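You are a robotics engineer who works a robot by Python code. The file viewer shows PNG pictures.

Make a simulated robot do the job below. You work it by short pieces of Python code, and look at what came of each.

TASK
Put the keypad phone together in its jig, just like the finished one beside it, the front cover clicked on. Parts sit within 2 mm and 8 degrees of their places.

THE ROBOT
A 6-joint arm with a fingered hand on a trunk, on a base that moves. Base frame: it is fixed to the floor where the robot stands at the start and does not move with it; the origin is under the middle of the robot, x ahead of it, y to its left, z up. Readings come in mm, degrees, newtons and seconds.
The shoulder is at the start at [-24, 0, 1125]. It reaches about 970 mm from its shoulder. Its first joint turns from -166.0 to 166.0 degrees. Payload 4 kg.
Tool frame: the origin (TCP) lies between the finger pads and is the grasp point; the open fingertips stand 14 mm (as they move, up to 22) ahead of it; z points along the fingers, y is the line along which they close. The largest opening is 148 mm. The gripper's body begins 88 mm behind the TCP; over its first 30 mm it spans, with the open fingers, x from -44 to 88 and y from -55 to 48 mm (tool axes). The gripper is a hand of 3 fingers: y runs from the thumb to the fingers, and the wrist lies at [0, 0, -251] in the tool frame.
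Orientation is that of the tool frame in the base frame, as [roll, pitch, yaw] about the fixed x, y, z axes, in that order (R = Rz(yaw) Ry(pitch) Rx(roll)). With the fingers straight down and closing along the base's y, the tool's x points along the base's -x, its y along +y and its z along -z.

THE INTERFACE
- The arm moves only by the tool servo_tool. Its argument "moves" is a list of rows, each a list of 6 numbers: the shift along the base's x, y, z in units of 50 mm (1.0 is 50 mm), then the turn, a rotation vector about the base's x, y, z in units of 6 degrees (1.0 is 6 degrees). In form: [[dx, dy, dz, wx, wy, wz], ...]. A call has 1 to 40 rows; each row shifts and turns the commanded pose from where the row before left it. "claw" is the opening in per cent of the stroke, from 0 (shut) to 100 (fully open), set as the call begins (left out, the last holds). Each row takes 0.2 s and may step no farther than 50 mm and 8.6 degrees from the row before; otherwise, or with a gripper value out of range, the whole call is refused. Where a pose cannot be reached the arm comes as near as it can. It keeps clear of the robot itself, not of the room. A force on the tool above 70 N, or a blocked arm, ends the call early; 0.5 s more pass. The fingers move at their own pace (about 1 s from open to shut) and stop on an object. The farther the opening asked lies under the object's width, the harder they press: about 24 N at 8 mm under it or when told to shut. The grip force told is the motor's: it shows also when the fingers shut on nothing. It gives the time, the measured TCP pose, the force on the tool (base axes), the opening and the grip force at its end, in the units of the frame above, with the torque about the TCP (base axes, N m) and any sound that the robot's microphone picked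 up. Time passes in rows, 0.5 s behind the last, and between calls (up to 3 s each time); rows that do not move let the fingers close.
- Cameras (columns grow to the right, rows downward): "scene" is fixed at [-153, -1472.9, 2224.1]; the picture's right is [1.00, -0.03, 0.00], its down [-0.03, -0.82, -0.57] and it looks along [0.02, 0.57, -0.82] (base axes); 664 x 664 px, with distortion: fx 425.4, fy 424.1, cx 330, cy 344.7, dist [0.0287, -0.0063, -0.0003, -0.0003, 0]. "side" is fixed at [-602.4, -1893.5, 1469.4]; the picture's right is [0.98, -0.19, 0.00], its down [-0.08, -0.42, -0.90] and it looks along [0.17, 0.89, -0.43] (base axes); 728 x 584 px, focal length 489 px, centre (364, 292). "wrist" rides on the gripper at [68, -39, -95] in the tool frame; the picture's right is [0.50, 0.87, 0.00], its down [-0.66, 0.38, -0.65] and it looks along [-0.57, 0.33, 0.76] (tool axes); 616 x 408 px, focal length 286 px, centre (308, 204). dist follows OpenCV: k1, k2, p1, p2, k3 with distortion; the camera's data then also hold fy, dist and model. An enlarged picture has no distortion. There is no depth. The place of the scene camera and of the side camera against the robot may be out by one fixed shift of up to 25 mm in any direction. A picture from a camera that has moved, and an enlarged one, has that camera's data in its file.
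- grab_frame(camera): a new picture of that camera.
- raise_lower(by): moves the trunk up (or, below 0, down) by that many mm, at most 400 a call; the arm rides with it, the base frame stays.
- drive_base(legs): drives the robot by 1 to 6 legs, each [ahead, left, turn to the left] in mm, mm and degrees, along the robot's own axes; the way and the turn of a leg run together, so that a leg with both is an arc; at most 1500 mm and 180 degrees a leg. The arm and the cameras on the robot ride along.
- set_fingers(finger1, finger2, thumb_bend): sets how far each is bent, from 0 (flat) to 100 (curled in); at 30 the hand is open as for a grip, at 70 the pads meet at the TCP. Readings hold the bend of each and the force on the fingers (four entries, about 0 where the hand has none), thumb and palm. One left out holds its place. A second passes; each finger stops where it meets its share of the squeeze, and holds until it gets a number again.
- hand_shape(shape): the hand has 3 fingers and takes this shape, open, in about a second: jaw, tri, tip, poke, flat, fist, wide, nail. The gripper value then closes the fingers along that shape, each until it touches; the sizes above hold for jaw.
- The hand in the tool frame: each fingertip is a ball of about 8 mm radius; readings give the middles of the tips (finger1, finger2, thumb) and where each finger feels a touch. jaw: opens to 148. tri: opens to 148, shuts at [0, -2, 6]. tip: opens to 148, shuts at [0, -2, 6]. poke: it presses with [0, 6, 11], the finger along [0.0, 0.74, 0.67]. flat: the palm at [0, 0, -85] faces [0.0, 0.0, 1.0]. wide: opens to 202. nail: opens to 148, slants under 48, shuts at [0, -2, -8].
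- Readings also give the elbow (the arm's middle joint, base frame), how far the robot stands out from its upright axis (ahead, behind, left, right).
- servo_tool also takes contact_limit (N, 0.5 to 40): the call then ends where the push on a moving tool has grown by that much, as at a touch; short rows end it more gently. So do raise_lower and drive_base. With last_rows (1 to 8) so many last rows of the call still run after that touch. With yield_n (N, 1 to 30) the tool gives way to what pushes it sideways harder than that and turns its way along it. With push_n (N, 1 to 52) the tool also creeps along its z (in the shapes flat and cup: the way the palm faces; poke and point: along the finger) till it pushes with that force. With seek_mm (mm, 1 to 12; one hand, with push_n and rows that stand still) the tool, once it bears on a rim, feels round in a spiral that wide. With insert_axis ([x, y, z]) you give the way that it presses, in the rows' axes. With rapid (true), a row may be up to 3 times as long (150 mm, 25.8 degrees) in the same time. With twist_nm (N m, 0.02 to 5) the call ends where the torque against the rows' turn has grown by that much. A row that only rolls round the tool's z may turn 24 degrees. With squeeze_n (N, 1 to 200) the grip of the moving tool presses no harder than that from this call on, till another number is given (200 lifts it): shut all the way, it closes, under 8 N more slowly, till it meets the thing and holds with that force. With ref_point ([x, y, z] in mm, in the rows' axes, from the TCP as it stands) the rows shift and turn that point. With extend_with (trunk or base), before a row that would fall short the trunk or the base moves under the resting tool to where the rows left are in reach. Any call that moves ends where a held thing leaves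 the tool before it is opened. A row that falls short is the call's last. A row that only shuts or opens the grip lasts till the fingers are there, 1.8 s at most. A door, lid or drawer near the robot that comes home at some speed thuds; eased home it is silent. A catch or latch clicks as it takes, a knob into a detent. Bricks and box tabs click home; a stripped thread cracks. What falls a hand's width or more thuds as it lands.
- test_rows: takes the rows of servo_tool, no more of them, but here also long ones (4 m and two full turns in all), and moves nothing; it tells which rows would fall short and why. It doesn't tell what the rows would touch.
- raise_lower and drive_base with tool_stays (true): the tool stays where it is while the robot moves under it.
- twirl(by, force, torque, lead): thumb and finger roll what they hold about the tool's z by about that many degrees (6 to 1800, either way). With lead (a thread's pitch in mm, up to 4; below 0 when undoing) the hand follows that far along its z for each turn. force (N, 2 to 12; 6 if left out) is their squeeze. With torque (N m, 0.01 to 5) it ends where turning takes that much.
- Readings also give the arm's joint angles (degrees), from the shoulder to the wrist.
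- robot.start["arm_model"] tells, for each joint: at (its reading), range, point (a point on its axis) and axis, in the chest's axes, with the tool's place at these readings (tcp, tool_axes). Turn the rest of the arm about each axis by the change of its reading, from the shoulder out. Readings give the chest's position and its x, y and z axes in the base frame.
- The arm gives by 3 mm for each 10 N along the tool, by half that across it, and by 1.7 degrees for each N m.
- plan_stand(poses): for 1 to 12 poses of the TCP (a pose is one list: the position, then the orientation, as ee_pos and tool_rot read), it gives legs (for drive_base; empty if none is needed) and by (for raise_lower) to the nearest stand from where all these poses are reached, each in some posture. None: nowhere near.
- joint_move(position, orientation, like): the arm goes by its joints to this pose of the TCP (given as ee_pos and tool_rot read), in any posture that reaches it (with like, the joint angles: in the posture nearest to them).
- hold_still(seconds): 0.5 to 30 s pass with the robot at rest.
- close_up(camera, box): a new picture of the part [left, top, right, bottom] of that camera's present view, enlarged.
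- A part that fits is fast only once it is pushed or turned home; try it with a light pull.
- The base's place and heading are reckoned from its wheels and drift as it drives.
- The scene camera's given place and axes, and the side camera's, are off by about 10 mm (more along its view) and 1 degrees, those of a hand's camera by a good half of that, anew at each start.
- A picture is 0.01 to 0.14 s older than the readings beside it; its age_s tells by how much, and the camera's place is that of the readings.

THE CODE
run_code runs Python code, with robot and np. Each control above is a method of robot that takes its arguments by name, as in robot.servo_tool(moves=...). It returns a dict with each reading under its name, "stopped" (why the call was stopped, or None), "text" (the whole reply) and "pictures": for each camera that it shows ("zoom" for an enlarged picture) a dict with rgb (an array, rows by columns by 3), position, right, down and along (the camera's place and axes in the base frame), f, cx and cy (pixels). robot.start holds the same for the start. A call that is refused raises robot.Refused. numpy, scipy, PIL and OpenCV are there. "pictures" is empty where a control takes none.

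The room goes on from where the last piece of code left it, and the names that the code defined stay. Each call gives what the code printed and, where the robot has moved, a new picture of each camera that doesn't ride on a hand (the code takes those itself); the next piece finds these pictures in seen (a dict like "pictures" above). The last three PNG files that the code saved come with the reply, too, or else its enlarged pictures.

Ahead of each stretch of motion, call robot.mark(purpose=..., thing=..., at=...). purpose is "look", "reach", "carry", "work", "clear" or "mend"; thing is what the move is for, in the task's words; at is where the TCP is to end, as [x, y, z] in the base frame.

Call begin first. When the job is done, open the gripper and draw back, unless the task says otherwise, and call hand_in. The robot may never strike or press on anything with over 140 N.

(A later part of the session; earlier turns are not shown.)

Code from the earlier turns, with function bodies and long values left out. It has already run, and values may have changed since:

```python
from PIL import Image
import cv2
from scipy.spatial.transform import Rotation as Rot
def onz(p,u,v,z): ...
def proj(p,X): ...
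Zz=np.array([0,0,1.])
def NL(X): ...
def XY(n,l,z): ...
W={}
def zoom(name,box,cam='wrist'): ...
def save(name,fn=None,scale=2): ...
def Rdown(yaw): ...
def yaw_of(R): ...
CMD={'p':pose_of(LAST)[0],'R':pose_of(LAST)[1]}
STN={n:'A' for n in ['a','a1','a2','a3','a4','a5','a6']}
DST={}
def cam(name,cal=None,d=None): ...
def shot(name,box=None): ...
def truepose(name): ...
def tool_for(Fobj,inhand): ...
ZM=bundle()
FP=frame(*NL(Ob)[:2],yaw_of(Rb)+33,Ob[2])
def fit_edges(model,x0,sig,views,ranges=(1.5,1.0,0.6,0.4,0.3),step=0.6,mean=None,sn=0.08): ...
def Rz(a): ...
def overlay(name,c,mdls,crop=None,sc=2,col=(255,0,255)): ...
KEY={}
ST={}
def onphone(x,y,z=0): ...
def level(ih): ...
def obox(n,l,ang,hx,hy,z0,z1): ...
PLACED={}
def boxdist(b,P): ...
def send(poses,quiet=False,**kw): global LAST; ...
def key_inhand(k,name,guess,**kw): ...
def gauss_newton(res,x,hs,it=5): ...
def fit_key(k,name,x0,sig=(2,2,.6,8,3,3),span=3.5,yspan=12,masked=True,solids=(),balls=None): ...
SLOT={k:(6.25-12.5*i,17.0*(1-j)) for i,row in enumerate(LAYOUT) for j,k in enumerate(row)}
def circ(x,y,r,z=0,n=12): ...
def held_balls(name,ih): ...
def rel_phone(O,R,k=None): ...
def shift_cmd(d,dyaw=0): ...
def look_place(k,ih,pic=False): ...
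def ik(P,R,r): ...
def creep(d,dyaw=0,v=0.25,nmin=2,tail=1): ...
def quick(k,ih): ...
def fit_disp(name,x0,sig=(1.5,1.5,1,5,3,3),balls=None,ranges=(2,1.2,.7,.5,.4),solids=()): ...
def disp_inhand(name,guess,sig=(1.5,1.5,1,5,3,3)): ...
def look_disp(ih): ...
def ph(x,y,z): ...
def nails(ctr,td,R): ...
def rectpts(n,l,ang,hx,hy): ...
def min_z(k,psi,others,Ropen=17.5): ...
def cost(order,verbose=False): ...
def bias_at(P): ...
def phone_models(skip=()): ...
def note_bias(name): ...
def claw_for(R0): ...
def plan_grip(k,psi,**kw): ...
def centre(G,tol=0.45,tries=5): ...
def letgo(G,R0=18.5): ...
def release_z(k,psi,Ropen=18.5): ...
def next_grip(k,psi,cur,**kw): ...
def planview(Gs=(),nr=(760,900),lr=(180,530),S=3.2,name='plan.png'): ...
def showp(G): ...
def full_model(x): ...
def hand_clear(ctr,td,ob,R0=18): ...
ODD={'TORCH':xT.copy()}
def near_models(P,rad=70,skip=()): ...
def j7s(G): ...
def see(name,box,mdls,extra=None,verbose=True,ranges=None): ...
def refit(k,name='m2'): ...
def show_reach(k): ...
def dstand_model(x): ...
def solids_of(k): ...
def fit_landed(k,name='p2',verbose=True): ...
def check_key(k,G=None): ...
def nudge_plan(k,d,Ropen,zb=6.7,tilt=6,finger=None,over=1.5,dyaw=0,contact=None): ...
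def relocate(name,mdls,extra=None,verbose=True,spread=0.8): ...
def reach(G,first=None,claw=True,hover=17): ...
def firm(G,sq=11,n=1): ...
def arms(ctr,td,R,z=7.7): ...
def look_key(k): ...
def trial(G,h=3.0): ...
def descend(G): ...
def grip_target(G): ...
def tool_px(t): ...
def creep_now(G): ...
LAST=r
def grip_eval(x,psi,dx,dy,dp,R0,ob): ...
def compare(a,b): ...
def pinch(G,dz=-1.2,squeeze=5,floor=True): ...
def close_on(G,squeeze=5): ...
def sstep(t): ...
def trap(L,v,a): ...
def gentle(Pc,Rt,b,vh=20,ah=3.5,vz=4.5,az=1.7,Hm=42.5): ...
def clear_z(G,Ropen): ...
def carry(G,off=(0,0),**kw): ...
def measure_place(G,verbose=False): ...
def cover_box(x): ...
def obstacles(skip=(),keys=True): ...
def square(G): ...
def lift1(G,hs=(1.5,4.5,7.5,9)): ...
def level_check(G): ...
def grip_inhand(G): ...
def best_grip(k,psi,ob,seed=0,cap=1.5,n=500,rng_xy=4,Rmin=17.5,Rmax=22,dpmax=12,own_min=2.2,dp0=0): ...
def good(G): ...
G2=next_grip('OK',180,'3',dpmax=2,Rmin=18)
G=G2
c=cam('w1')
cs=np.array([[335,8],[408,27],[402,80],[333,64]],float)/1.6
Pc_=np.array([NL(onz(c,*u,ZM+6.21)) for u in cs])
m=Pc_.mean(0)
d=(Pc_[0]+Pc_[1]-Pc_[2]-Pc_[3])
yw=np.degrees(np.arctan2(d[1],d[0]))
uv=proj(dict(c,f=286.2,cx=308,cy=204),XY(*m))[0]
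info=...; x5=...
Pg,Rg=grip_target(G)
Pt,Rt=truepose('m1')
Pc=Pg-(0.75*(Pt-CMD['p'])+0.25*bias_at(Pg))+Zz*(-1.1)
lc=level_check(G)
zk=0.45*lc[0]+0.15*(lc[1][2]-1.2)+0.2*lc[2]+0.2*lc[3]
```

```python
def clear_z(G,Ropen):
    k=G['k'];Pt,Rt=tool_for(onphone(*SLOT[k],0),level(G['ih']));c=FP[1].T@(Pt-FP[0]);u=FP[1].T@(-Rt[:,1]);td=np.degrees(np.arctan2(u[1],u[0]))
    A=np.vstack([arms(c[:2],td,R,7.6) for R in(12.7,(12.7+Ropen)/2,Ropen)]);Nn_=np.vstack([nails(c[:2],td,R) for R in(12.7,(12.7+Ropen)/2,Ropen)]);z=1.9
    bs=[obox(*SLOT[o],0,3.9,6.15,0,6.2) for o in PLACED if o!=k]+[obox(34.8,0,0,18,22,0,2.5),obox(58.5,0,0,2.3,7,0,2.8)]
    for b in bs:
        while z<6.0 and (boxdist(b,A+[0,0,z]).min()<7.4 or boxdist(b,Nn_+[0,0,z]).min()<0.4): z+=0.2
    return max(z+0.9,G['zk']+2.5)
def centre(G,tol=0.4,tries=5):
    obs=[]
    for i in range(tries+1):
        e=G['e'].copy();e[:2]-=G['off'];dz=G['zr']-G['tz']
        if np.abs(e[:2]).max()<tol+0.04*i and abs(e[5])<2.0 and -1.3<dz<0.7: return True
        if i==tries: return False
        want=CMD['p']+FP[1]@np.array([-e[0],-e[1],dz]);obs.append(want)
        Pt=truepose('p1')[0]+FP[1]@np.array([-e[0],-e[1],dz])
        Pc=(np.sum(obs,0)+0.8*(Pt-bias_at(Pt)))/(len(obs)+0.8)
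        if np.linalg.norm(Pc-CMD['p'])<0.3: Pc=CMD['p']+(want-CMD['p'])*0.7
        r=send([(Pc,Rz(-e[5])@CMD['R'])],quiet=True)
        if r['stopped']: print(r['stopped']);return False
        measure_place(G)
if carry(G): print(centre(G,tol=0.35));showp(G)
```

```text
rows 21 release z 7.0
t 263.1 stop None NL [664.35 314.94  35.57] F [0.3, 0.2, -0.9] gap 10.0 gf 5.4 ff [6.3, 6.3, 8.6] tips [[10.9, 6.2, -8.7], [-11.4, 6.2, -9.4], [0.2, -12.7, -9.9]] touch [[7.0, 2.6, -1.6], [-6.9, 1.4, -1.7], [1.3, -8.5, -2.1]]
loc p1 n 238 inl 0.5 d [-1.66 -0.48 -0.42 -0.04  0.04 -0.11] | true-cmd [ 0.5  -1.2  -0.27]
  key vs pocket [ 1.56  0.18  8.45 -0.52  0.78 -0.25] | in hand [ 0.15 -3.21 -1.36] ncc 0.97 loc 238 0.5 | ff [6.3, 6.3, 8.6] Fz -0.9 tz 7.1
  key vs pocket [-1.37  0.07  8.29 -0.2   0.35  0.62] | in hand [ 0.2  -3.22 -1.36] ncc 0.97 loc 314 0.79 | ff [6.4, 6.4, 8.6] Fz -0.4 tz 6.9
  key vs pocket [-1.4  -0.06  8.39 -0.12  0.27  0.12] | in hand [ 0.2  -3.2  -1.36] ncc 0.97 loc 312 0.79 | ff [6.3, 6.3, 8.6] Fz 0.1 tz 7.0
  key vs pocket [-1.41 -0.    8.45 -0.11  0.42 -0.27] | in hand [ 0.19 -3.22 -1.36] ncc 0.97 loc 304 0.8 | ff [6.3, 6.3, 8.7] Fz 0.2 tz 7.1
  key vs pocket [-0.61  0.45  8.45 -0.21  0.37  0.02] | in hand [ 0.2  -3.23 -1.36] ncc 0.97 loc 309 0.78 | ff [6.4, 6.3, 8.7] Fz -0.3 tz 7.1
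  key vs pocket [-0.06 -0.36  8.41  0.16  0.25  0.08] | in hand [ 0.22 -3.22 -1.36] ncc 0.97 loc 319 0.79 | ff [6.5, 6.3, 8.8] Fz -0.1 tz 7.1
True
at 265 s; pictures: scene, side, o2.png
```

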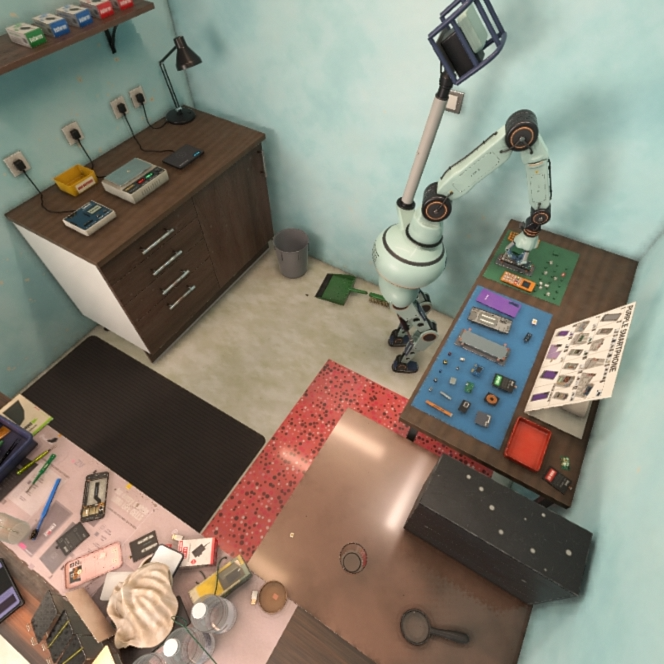

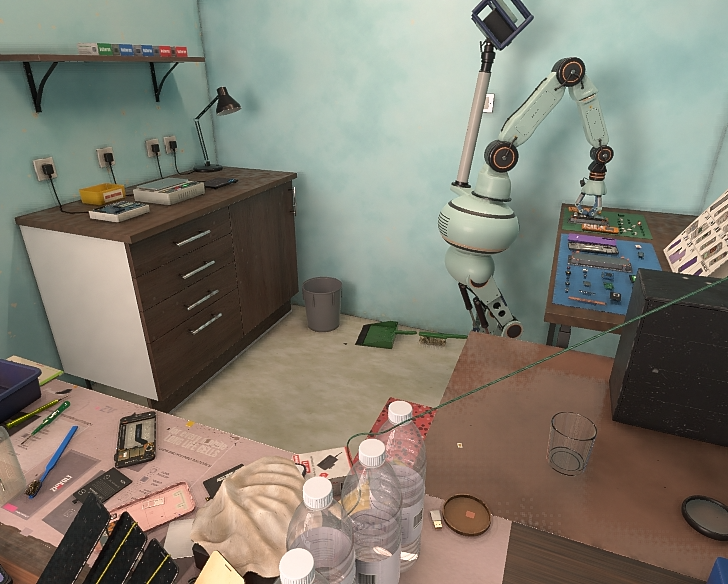

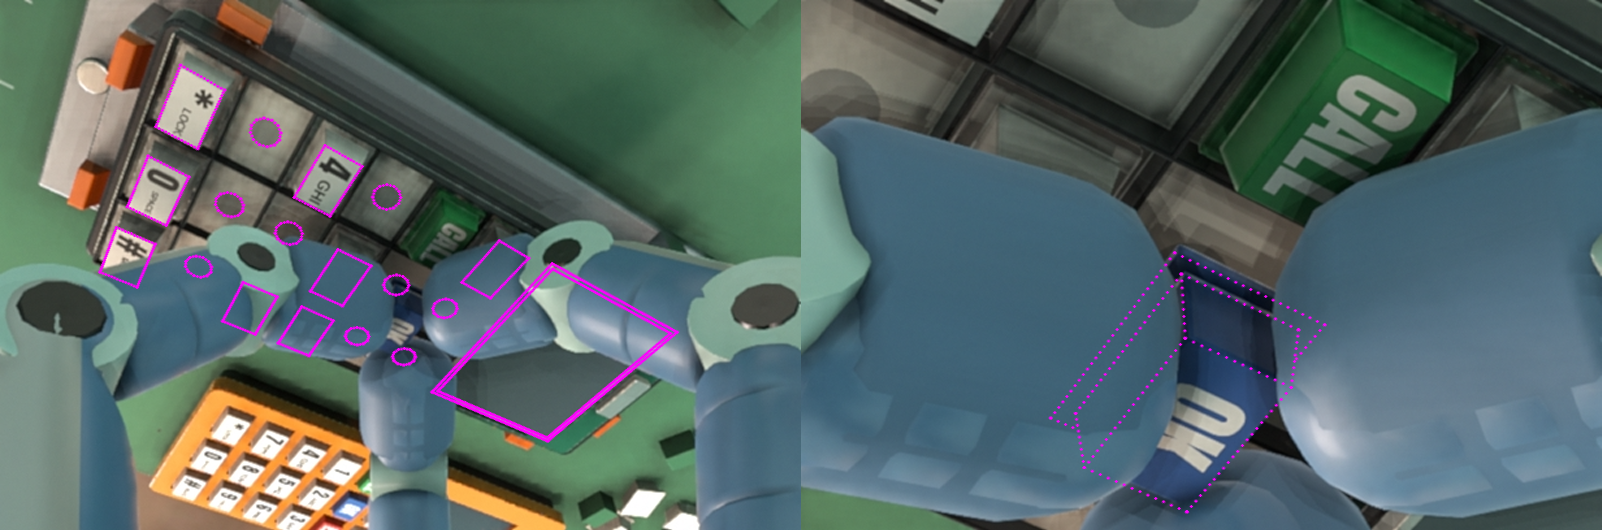

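```python
import inspect, time
G2=next_grip('1',180,'OK',rng_xy=8,Rmax=26,dpmax=8)
print(G2)
print(G)
```

```text
grip 1 180 [-2.5  5.4 -4.2 22.6] own/pre/fin [4.2 1.2 1.5] st(1, 5) J7 -3
{'k': '1', 'psi': 180, 'p': array([-2.47,  5.43, -4.2 , 22.57])}
{'k': 'OK', 'psi': 180, 'p': array([ 0.,  0.,  0., 18.]), 'zk': np.float64(-1.3613168289978814), 'ih': (array([ 0.22, -3.22, -1.36]), array([[-0.03,  1.  ,  0.  ],
       [ 1.  ,  0.03,  0.01],
       [ 0.01,  0.  , -1.  ]])), 'ih0': (array([ 0.09, -2.72, -1.35]), array([[-0.03,  1.  , -0.01],
       [ 1.  ,  0.03,  0.04],
       [ 0.04, -0.01, -1.  ]])), 'info': {'ncc0': 0.72, 'ncc': 0.96, 'vis': 0.48, 'n': 14, 'inl': 1.0}, 'zr': 7.0000000000000036, 'off': array([0., 0.]), 'e': array([-0.06, -0.36,  8.41,  0.16,  0.25,  0.08]), 'x': array([659.66, 314.15, 887.5 ,  -0.2 ,   0.16,   0.25]), 'tz': np.float64(7.066008368041821)}
at 265 s; pictures: none, as the robot has not moved
```

```python
res=letgo(G,G2['p'][3]);print(res)
```

```text
t 266.6 stop None NL [663.06 313.99  34.27] F [-0.08, 0.06, -0.29] gap 29.5 gf 0.0 ff [0.0, 0.0, 0.0] tips [[20.0, 11.5, -8.4], [-20.1, 10.4, -8.1], [0.2, -22.8, -7.0]] touch None
LANDED OK free fit [-0.21 -1.14  1.04 -5.17 -1.73  2.59] final [-0.21 -1.14  1.04 -5.17 -1.73  2.59] {'ncc0': 0.82, 'ncc': 0.98, 'vis': 0.97, 'n': 86, 'inl': 0.93} CHECK
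False
at 267 s; pictures: scene, side, o3.png
```

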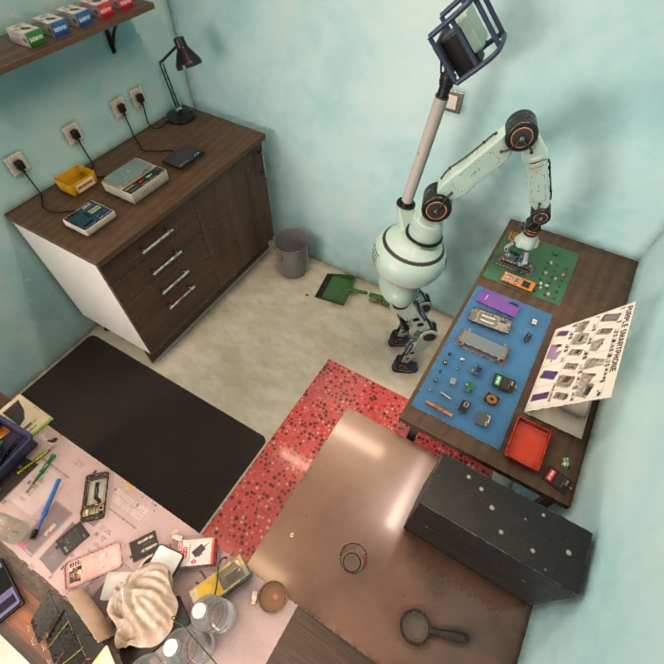

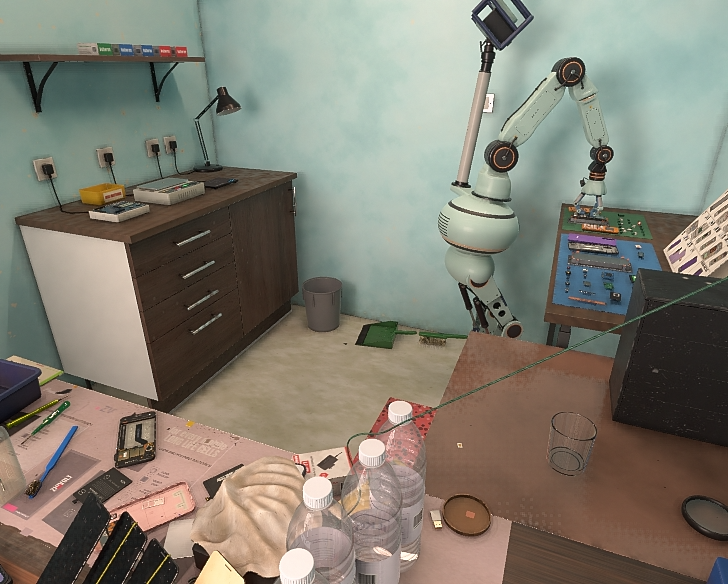

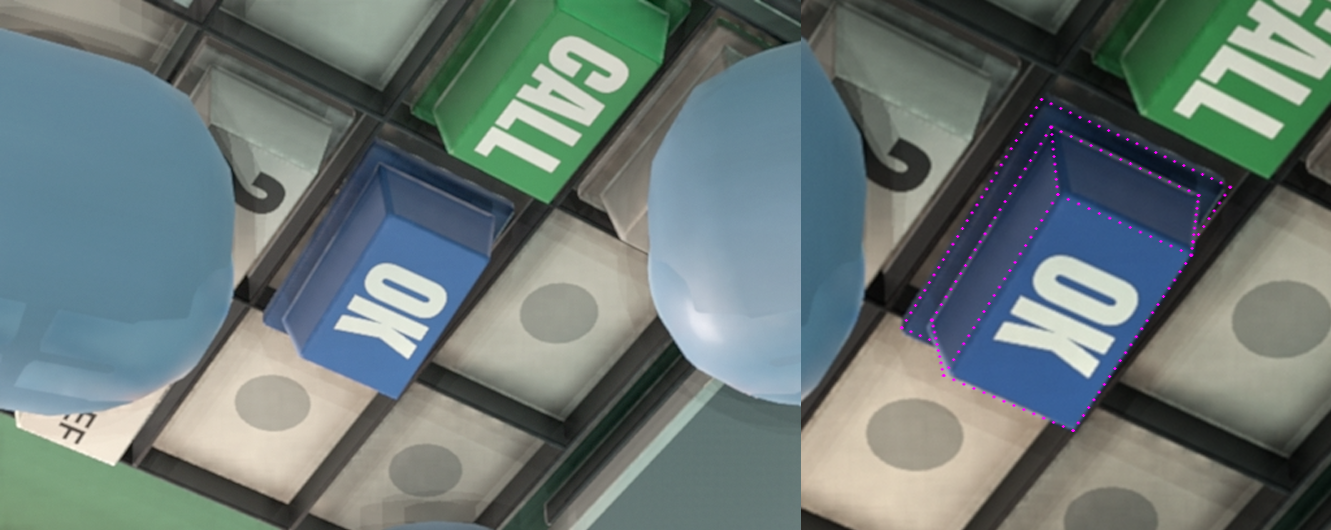

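```python
pl=nudge_plan('OK',(0.1,1.0),22.57,zb=6.6)
Pt,Rt_=truepose('p1');b=0.7*(Pt-CMD['p'])+0.3*bias_at(Pt)
print('bias',b,bias_at(Pt));print([ (NL(p)-NL(Pt)).round(1) for p,_ in pl])
robot.mark(purpose='mend',thing='key OK off the rib into its pocket',at=pl[2][0].tolist())
P0=CMD['p'].copy()
A,B,C=[(p-b,R) for p,R in pl]
midR=Rot.from_rotvec(0.5*Rot.from_matrix(A[1]@CMD['R'].T).as_rotvec()).as_matrix()@CMD['R']
poses=[(P0*0.7+A[0]*0.3+Zz*1.5,midR),(A[0],A[1]),(B[0]+Zz*0.6,B[1]),B]+[(B[0]+(C[0]-B[0])*t,B[1]) for t in (0.3,0.55,0.75,0.9,1.0)]
for p,R in poses: print((NL(p)-NL(P0)).round(1))
r=send(poses)
print(check_key('OK'))
```

```text
finger 1 angle off 37.0 edge height 7.7 need 1.2
bias [-1.44  0.02  0.1 ] [-1.26 -0.08  0.14]
[array([-17.1,   4.4,   4.9]), array([-17. ,   4.9,   1.9]), array([-16.3,  11.8,   1.9])]
[-5.2  1.3  3. ]
[-17.2   4.4   4.9]
[-17.1   4.9   2.5]
[-17.1   4.9   1.9]
[-16.9   6.9   1.9]
[-16.7   8.7   1.9]
[-16.6  10.    1.9]
[-16.5  11.1   1.9]
[-16.4  11.8   1.9]
t 268.6 stop None NL [647.8  327.21  37.37] F [0.2, -0.5, 0.2] gap 29.6 gf 0.2 ff [0.0, 0.0, 0.0] tips [[20.0, 11.5, -8.4], [-18.4, 11.0, -8.7], [0.2, -22.8, -7.0]] touch None
LANDED OK free fit [-1.26  0.96  1.5   2.08  0.4  -0.88] final [-0.4  -0.24  0.01  0.13 -0.12 -0.48] {'ncc0': 0.77, 'ncc': 0.95, 'vis': 0.61, 'n': 93, 'inl': 0.83} OK
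True
at 269 s; pictures: scene, side, o3.png
```

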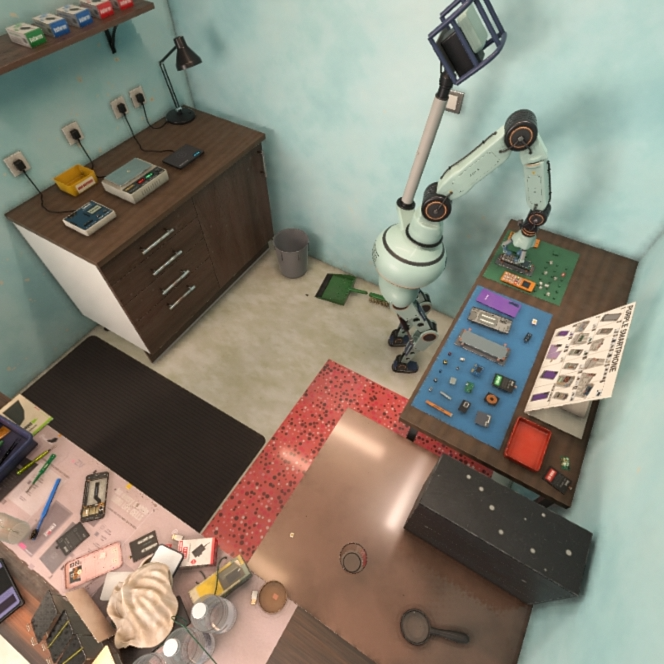

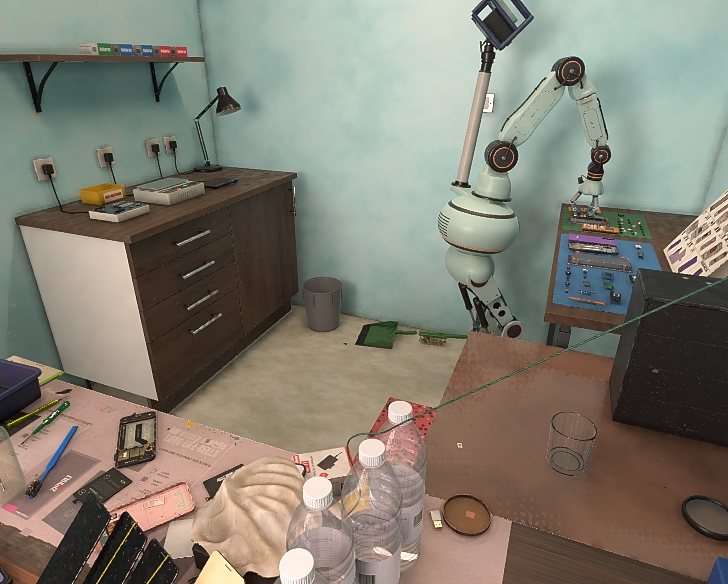

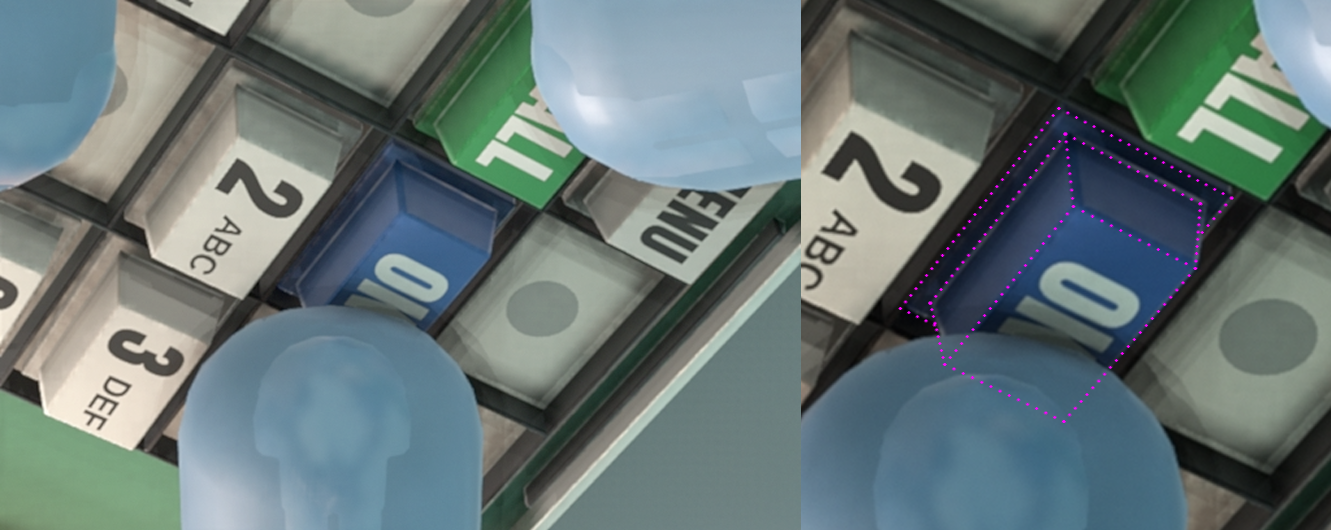

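```python
robot.mark(purpose='clear',thing='key OK',at=(CMD['p']+Zz*13).tolist())
Rl=Rdown(yaw_of(CMD['R']))
p0=CMD['p'].copy();R0_=CMD['R'].copy()
rv=Rot.from_matrix(Rl@R0_.T).as_rotvec()
poses=[(p0+Zz*h+ (XY(1,0,0)-XY(0,0,0))*a,Rot.from_rotvec(rv*t).as_matrix()@R0_) for h,t,a in ((3,0,0),(9,0.4,1),(14,0.8,3),(16,1,4))]
r=send(poses)
print(check_key('OK'))
```

```text
t 269.8 stop None NL [650.21 326.62  53.17] F [0.0, 0.4, 0.7] gap 29.6 gf 0.1 ff [0.0, 0.1, 0.0] tips [[20.0, 11.5, -8.4], [-18.4, 11.0, -8.7], [0.2, -22.8, -7.0]] touch None
LANDED OK free fit [-0.79  0.76  1.1   2.08 -1.89  0.46] final [-0.39 -0.19 -0.    0.68 -0.28 -0.22] {'ncc0': 0.82, 'ncc': 0.98, 'vis': 0.98, 'n': 117, 'inl': 0.65} OK
True
at 270 s; pictures: scene, side, o3.png
```

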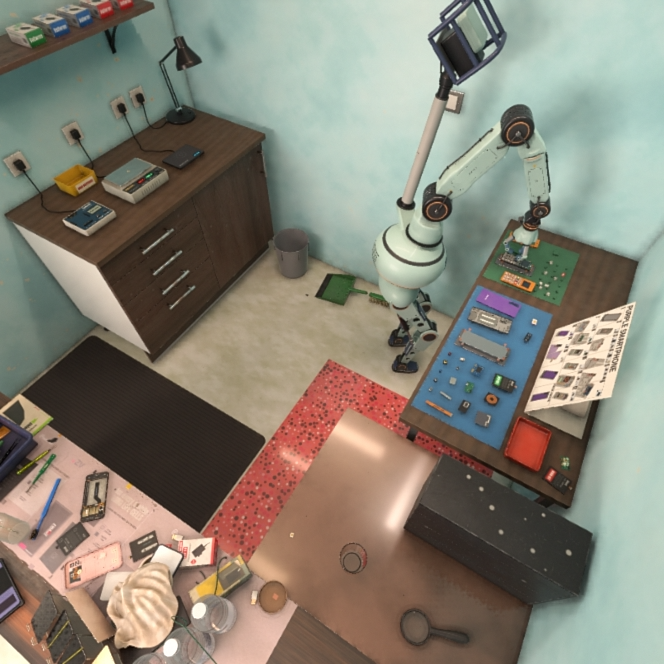

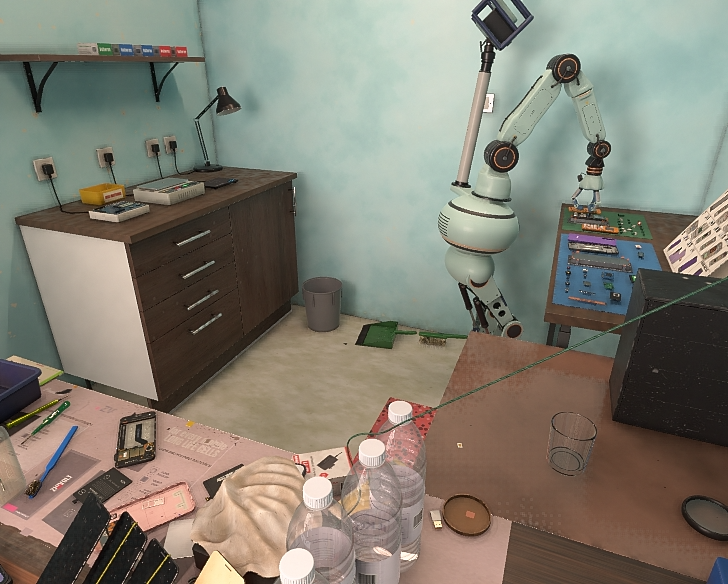

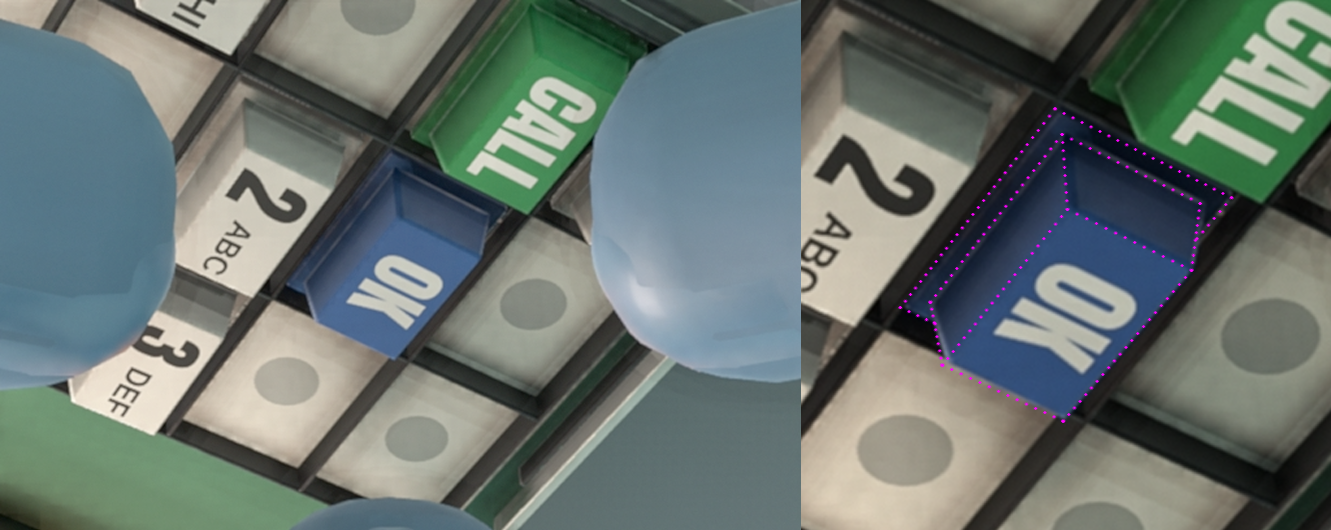

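```python
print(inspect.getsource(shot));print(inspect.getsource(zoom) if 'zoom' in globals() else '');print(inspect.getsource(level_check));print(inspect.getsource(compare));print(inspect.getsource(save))
uv=proj(dict(cam('p1'),f=286.2,cx=308,cy=204),onphone(-9,2,2)[0])[0]
shot('z1',[uv[0]-42,uv[1]-28,uv[0]+42,uv[1]+28]);STN['z1']='p1'
im=W['z1']['rgb'].astype(np.float32);im=(255*(im/255)**0.55).astype(np.uint8)
Image.fromarray(cv2.resize(im,None,fx=2.2,fy=2.2,interpolation=cv2.INTER_CUBIC)).save('z1.png')
```

```text
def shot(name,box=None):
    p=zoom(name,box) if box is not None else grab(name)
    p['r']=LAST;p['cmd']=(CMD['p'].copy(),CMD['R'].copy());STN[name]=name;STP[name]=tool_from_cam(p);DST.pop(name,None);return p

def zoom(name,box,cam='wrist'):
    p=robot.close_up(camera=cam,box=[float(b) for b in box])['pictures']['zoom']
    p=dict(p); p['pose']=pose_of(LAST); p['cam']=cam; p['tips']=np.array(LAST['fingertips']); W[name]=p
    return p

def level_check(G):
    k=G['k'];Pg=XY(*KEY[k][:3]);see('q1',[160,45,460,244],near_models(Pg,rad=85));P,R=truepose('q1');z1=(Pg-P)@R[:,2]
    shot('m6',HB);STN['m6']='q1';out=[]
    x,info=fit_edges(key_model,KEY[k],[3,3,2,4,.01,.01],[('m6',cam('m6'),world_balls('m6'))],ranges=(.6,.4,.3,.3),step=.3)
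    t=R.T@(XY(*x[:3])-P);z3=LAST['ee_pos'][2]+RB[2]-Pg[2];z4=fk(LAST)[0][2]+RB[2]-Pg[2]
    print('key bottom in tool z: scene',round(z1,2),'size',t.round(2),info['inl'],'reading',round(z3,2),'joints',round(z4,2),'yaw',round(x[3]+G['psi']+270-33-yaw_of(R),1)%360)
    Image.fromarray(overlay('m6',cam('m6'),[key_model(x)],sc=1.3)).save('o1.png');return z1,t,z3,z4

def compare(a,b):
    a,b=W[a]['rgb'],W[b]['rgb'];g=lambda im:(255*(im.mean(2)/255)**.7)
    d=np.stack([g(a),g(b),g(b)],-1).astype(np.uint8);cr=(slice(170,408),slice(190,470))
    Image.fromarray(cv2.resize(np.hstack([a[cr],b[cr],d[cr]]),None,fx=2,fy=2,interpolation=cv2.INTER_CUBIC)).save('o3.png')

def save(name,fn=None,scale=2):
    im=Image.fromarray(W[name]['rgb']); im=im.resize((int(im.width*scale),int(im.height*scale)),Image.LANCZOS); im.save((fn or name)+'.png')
at 270 s; pictures: z1.png
```

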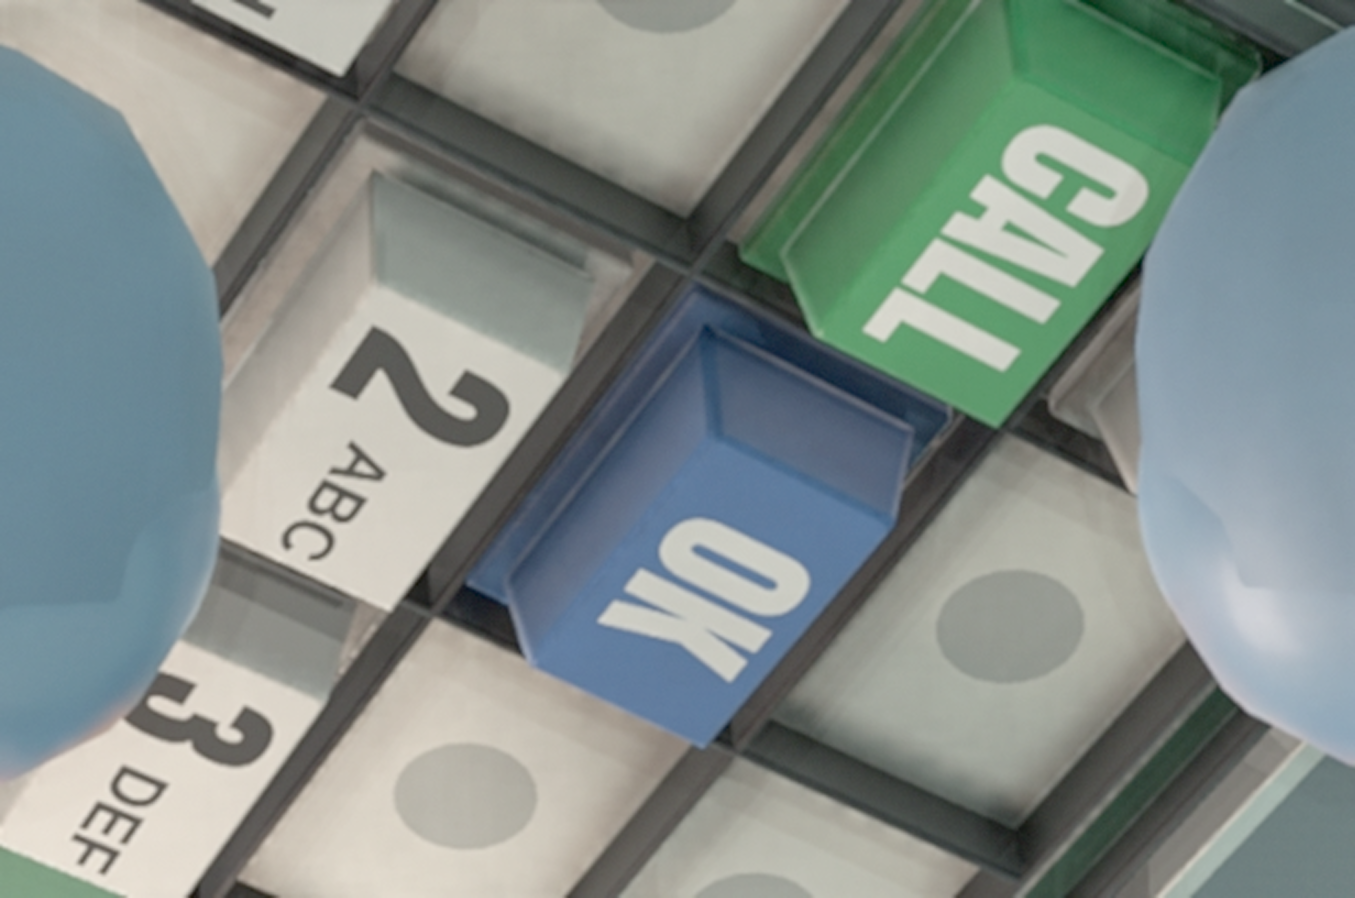

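```python
G=G2;G['zk']=0.0
print(j7s(G))
reach(G,claw=False)
```

```text
roll 0 J7 grip -2 place 21 now 16.4
  roll 120 J7 grip -122 place -99 now 16.4
  roll -120 J7 grip 118 place 141 now 16.4
None
t 272.0 stop None NL [835.46 223.12  17.47] F [0.5, 0.2, 0.4] gap 29.6 gf 0.1 ff [0.1, 0.1, 0.0] tips [[20.0, 11.5, -8.4], [-18.4, 11.0, -8.7], [0.2, -22.8, -7.0]] touch None
loc m1 n 327 inl 0.55 d [ 0.94  1.59  0.49 -0.14 -0.04  0.03] | true-cmd [-0.5   0.87 -0.18]
key 1 moved [ 0.07  0.   -0.01  0.12  0.   -0.  ] 0.98 259
at 272 s; pictures: scene, side, o1.png
```

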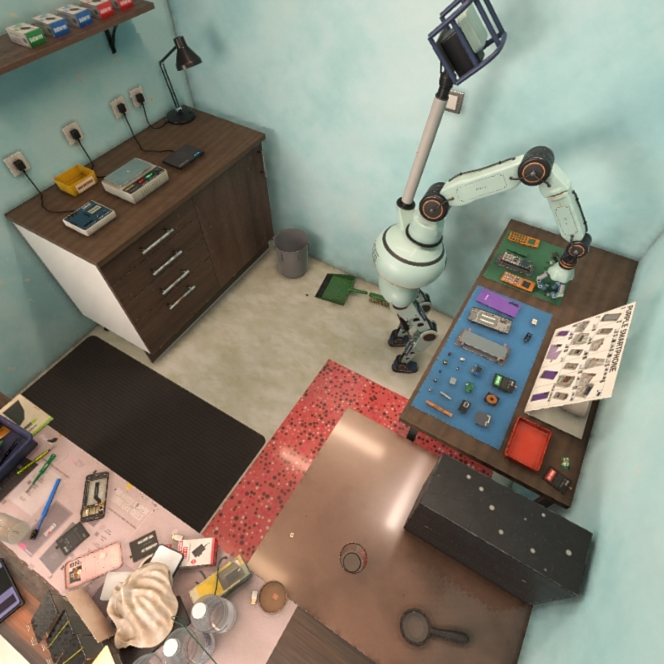

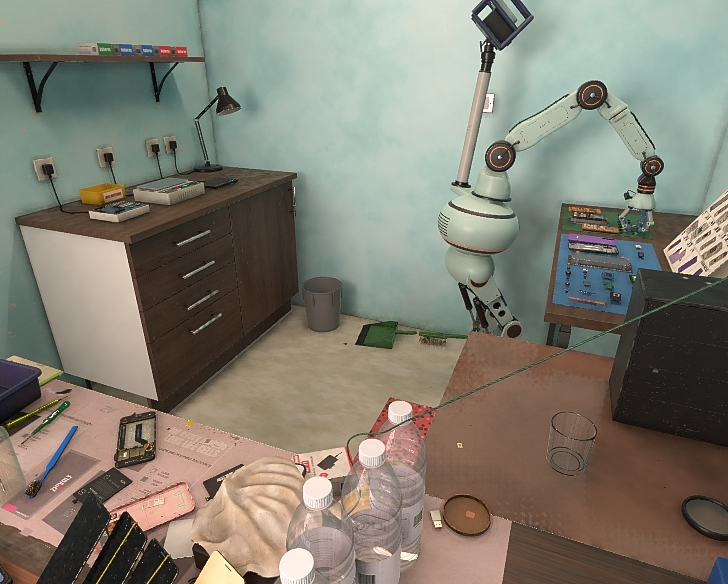

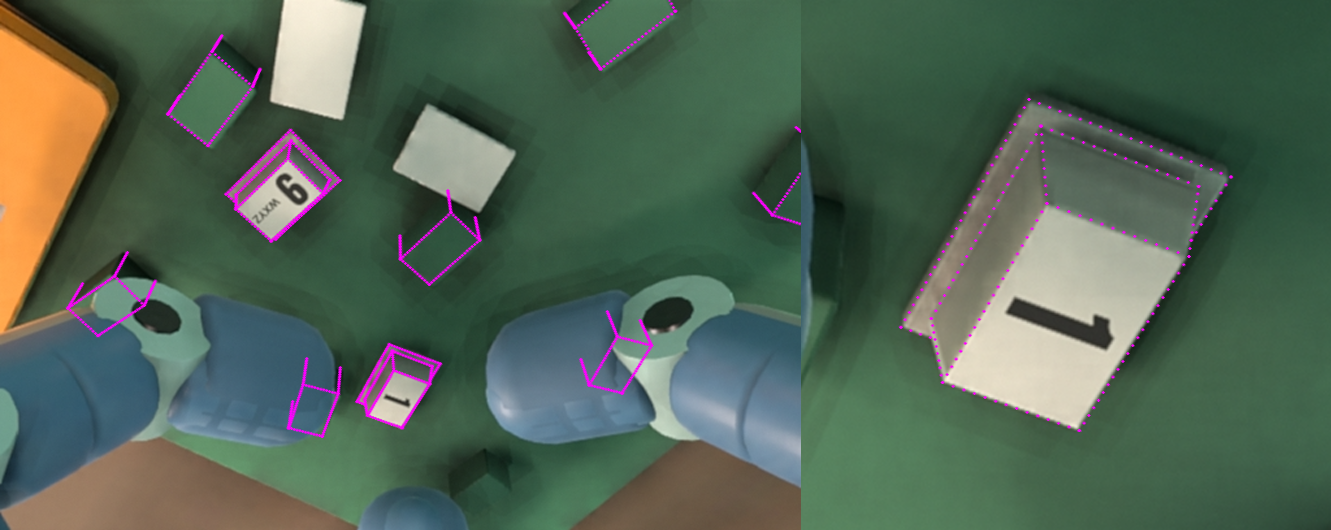

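```python
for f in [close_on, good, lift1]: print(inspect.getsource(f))
print(list(ST.keys()))
x=pinch(G);print(x, good(G) if x is not None else None)
```

```text
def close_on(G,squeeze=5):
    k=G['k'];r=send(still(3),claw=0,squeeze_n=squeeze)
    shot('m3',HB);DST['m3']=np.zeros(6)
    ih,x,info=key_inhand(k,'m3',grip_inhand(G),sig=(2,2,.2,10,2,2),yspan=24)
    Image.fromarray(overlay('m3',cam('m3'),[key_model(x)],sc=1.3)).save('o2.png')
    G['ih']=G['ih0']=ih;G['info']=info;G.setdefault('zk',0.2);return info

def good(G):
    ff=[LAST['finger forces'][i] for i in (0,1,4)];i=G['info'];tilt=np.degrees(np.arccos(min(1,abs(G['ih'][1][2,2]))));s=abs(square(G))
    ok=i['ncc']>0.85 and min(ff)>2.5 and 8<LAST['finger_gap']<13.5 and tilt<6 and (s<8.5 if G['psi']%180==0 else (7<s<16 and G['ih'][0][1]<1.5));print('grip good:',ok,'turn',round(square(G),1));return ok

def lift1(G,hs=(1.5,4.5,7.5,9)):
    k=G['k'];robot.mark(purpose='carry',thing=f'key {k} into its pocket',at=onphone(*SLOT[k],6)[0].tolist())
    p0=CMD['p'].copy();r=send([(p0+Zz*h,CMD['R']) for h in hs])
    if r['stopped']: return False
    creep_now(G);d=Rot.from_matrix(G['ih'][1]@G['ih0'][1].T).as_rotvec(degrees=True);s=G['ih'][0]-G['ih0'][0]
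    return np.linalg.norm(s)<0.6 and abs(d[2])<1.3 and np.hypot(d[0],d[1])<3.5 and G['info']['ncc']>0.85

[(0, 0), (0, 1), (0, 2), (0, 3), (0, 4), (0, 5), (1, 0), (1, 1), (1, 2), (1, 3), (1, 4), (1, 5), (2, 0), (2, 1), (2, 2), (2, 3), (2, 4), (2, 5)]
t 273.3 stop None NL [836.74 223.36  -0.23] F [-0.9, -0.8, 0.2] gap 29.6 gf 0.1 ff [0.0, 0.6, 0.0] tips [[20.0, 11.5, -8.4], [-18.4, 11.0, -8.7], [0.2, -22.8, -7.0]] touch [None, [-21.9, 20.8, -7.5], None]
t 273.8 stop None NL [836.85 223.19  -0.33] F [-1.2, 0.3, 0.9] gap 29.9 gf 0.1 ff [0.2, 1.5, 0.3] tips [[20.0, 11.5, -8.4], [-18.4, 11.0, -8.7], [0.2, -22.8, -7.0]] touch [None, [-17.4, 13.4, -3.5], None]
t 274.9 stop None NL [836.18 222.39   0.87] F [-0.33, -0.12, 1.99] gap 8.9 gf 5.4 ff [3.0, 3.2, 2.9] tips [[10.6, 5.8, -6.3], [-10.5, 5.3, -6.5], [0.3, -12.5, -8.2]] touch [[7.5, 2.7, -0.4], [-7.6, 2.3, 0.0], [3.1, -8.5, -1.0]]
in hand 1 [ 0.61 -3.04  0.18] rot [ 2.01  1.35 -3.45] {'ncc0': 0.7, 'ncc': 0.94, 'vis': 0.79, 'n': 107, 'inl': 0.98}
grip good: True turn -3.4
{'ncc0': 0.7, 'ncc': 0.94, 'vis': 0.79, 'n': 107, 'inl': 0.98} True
at 275 s; pictures: scene, side, o2.png
```

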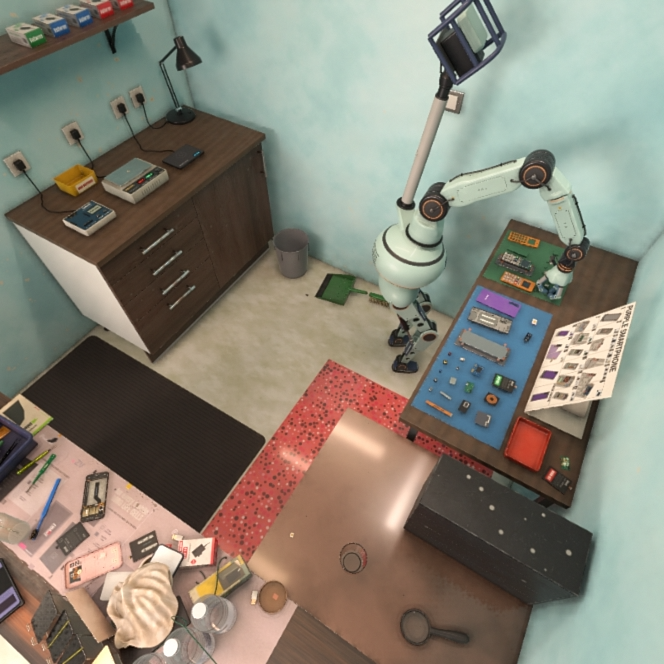

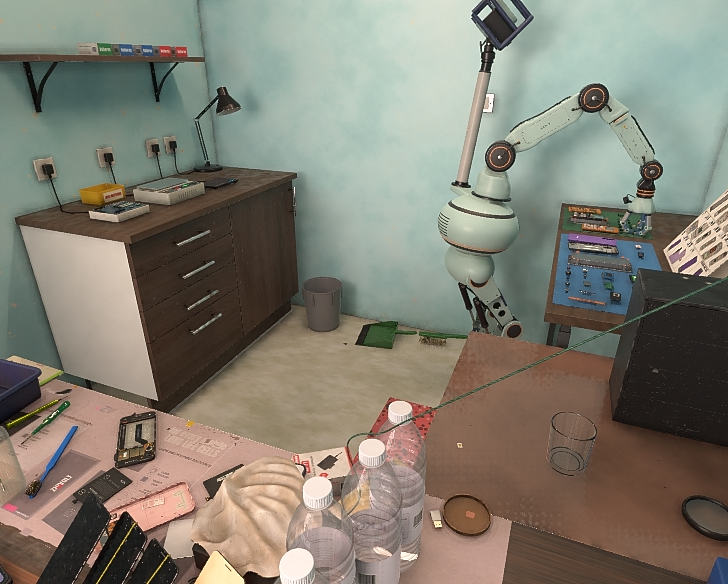

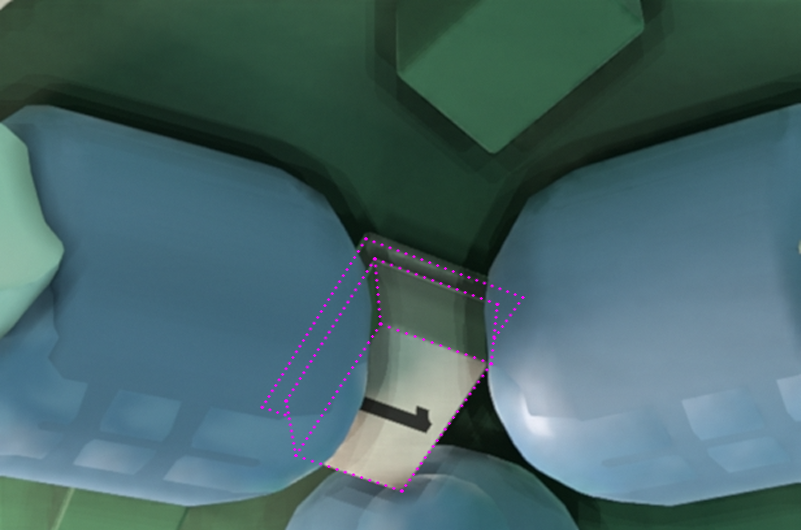

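```python
ok=lift1(G);print('lift',ok)
if ok:
    m=carry(G)
    if m is not None:
        print('centred',centre(G,tol=0.35));showp(G)
```

```text
t 276.1 stop None NL [837.01 222.58   7.27] F [-0.4, 0.2, -0.7] gap 10.7 gf 4.6 ff [3.8, 4.3, 3.4] tips [[10.4, 5.8, -8.2], [-10.7, 5.4, -8.6], [-0.4, -13.7, -8.3]] touch [[8.5, 1.8, -1.4], [-7.7, 2.0, -1.0], [4.4, -8.3, -1.8]]
in hand 1 [-0.05 -3.14  0.18] rot [1.46 0.26 1.38] {'ncc0': 0.72, 'ncc': 0.95, 'vis': 0.8, 'n': 117, 'inl': 0.87}
   apparent shift [-0.65 -0.1  -0.  ]
lift False
at 276 s; pictures: scene, side, o3.png
```

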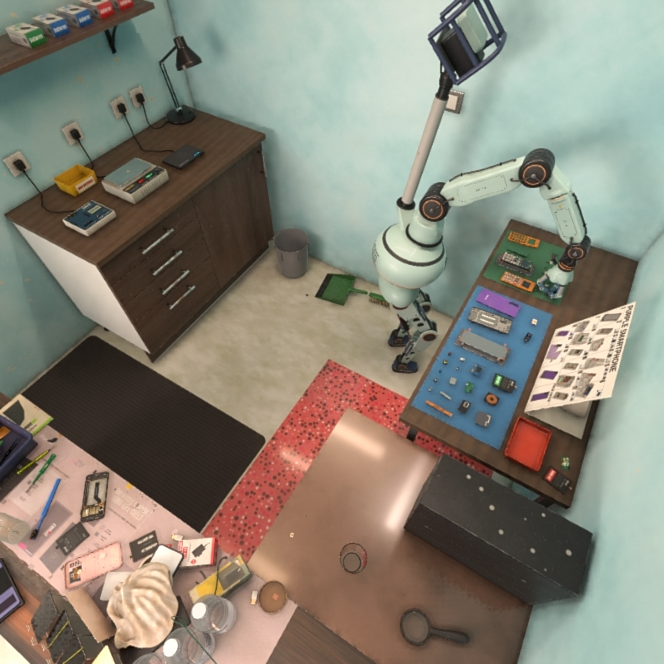

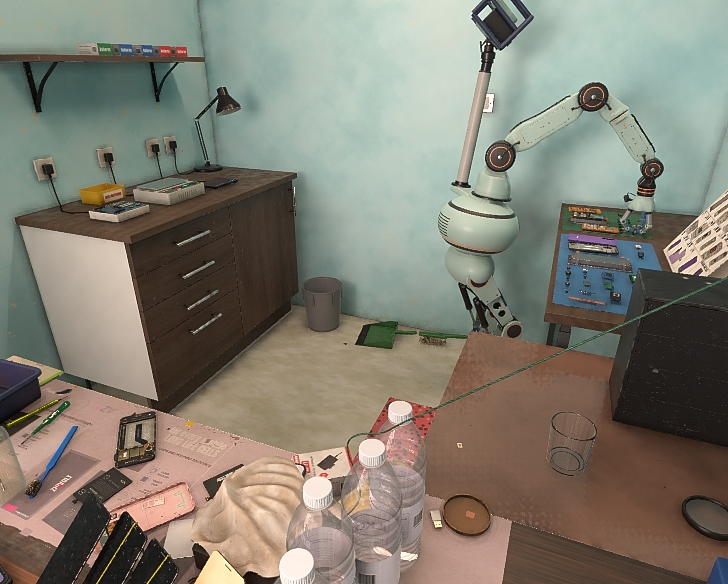

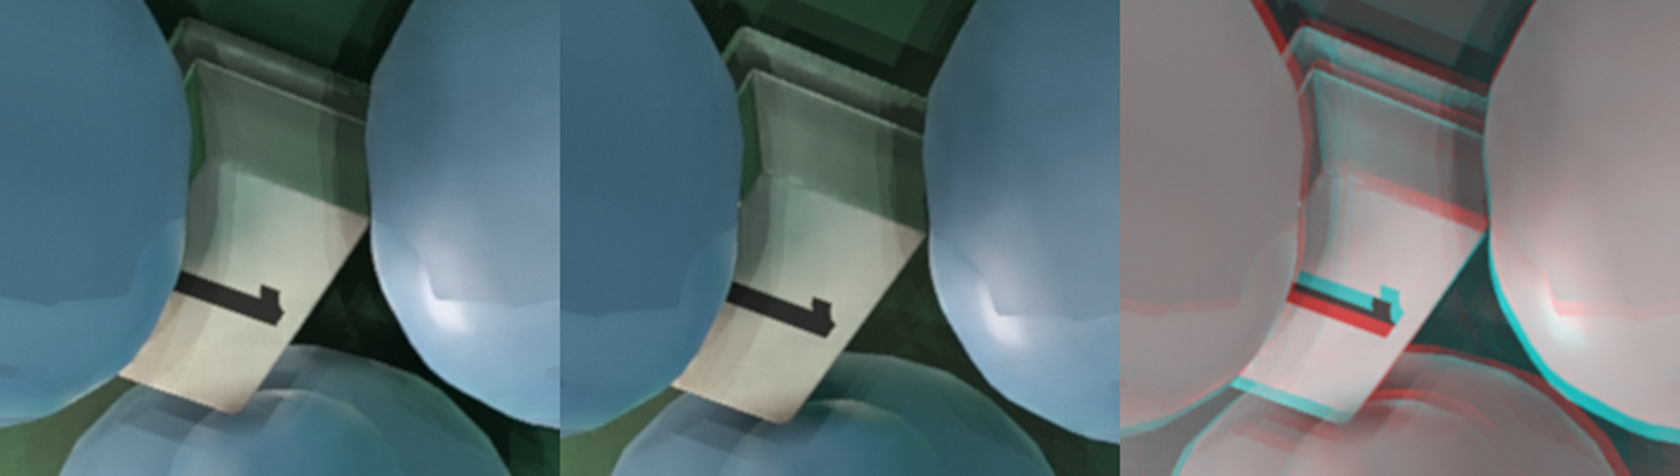

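```python
m=carry(G)
if m is not None:
    print('centred',centre(G,tol=0.35));showp(G)
```

```text
rows 20 release z 7.0
t 280.4 stop None NL [649.46 331.26  35.67] F [0.0, -0.6, -0.7] gap 11.2 gf 5.1 ff [4.1, 3.9, 3.6] tips [[11.3, 5.4, -8.6], [-10.0, 6.5, -8.8], [-0.4, -13.7, -8.3]] touch [[7.2, 2.5, -0.7], [-7.5, 2.9, -2.2], [3.7, -9.1, -2.0]]
loc p1 n 285 inl 0.75 d [-1.08  1.89 -1.18 -0.1  -0.21 -0.11] | true-cmd [-2.31 -0.43 -0.16]
  key vs pocket [-0.34 -0.44  7.45 -0.72  2.44  2.52] | in hand [ 0.36 -2.8   0.02] ncc 0.94 loc 285 0.75 | ff [4.1, 3.9, 3.6] Fz -0.7 tz 7.5
  key vs pocket [-0.35 -0.08  7.11 -0.75  2.36  0.41] | in hand [ 0.34 -2.82  0.02] ncc 0.93 loc 285 0.79 | ff [4.1, 3.8, 3.6] Fz 0.1 tz 7.1
centred True
at 281 s; pictures: scene, side, o2.png
```

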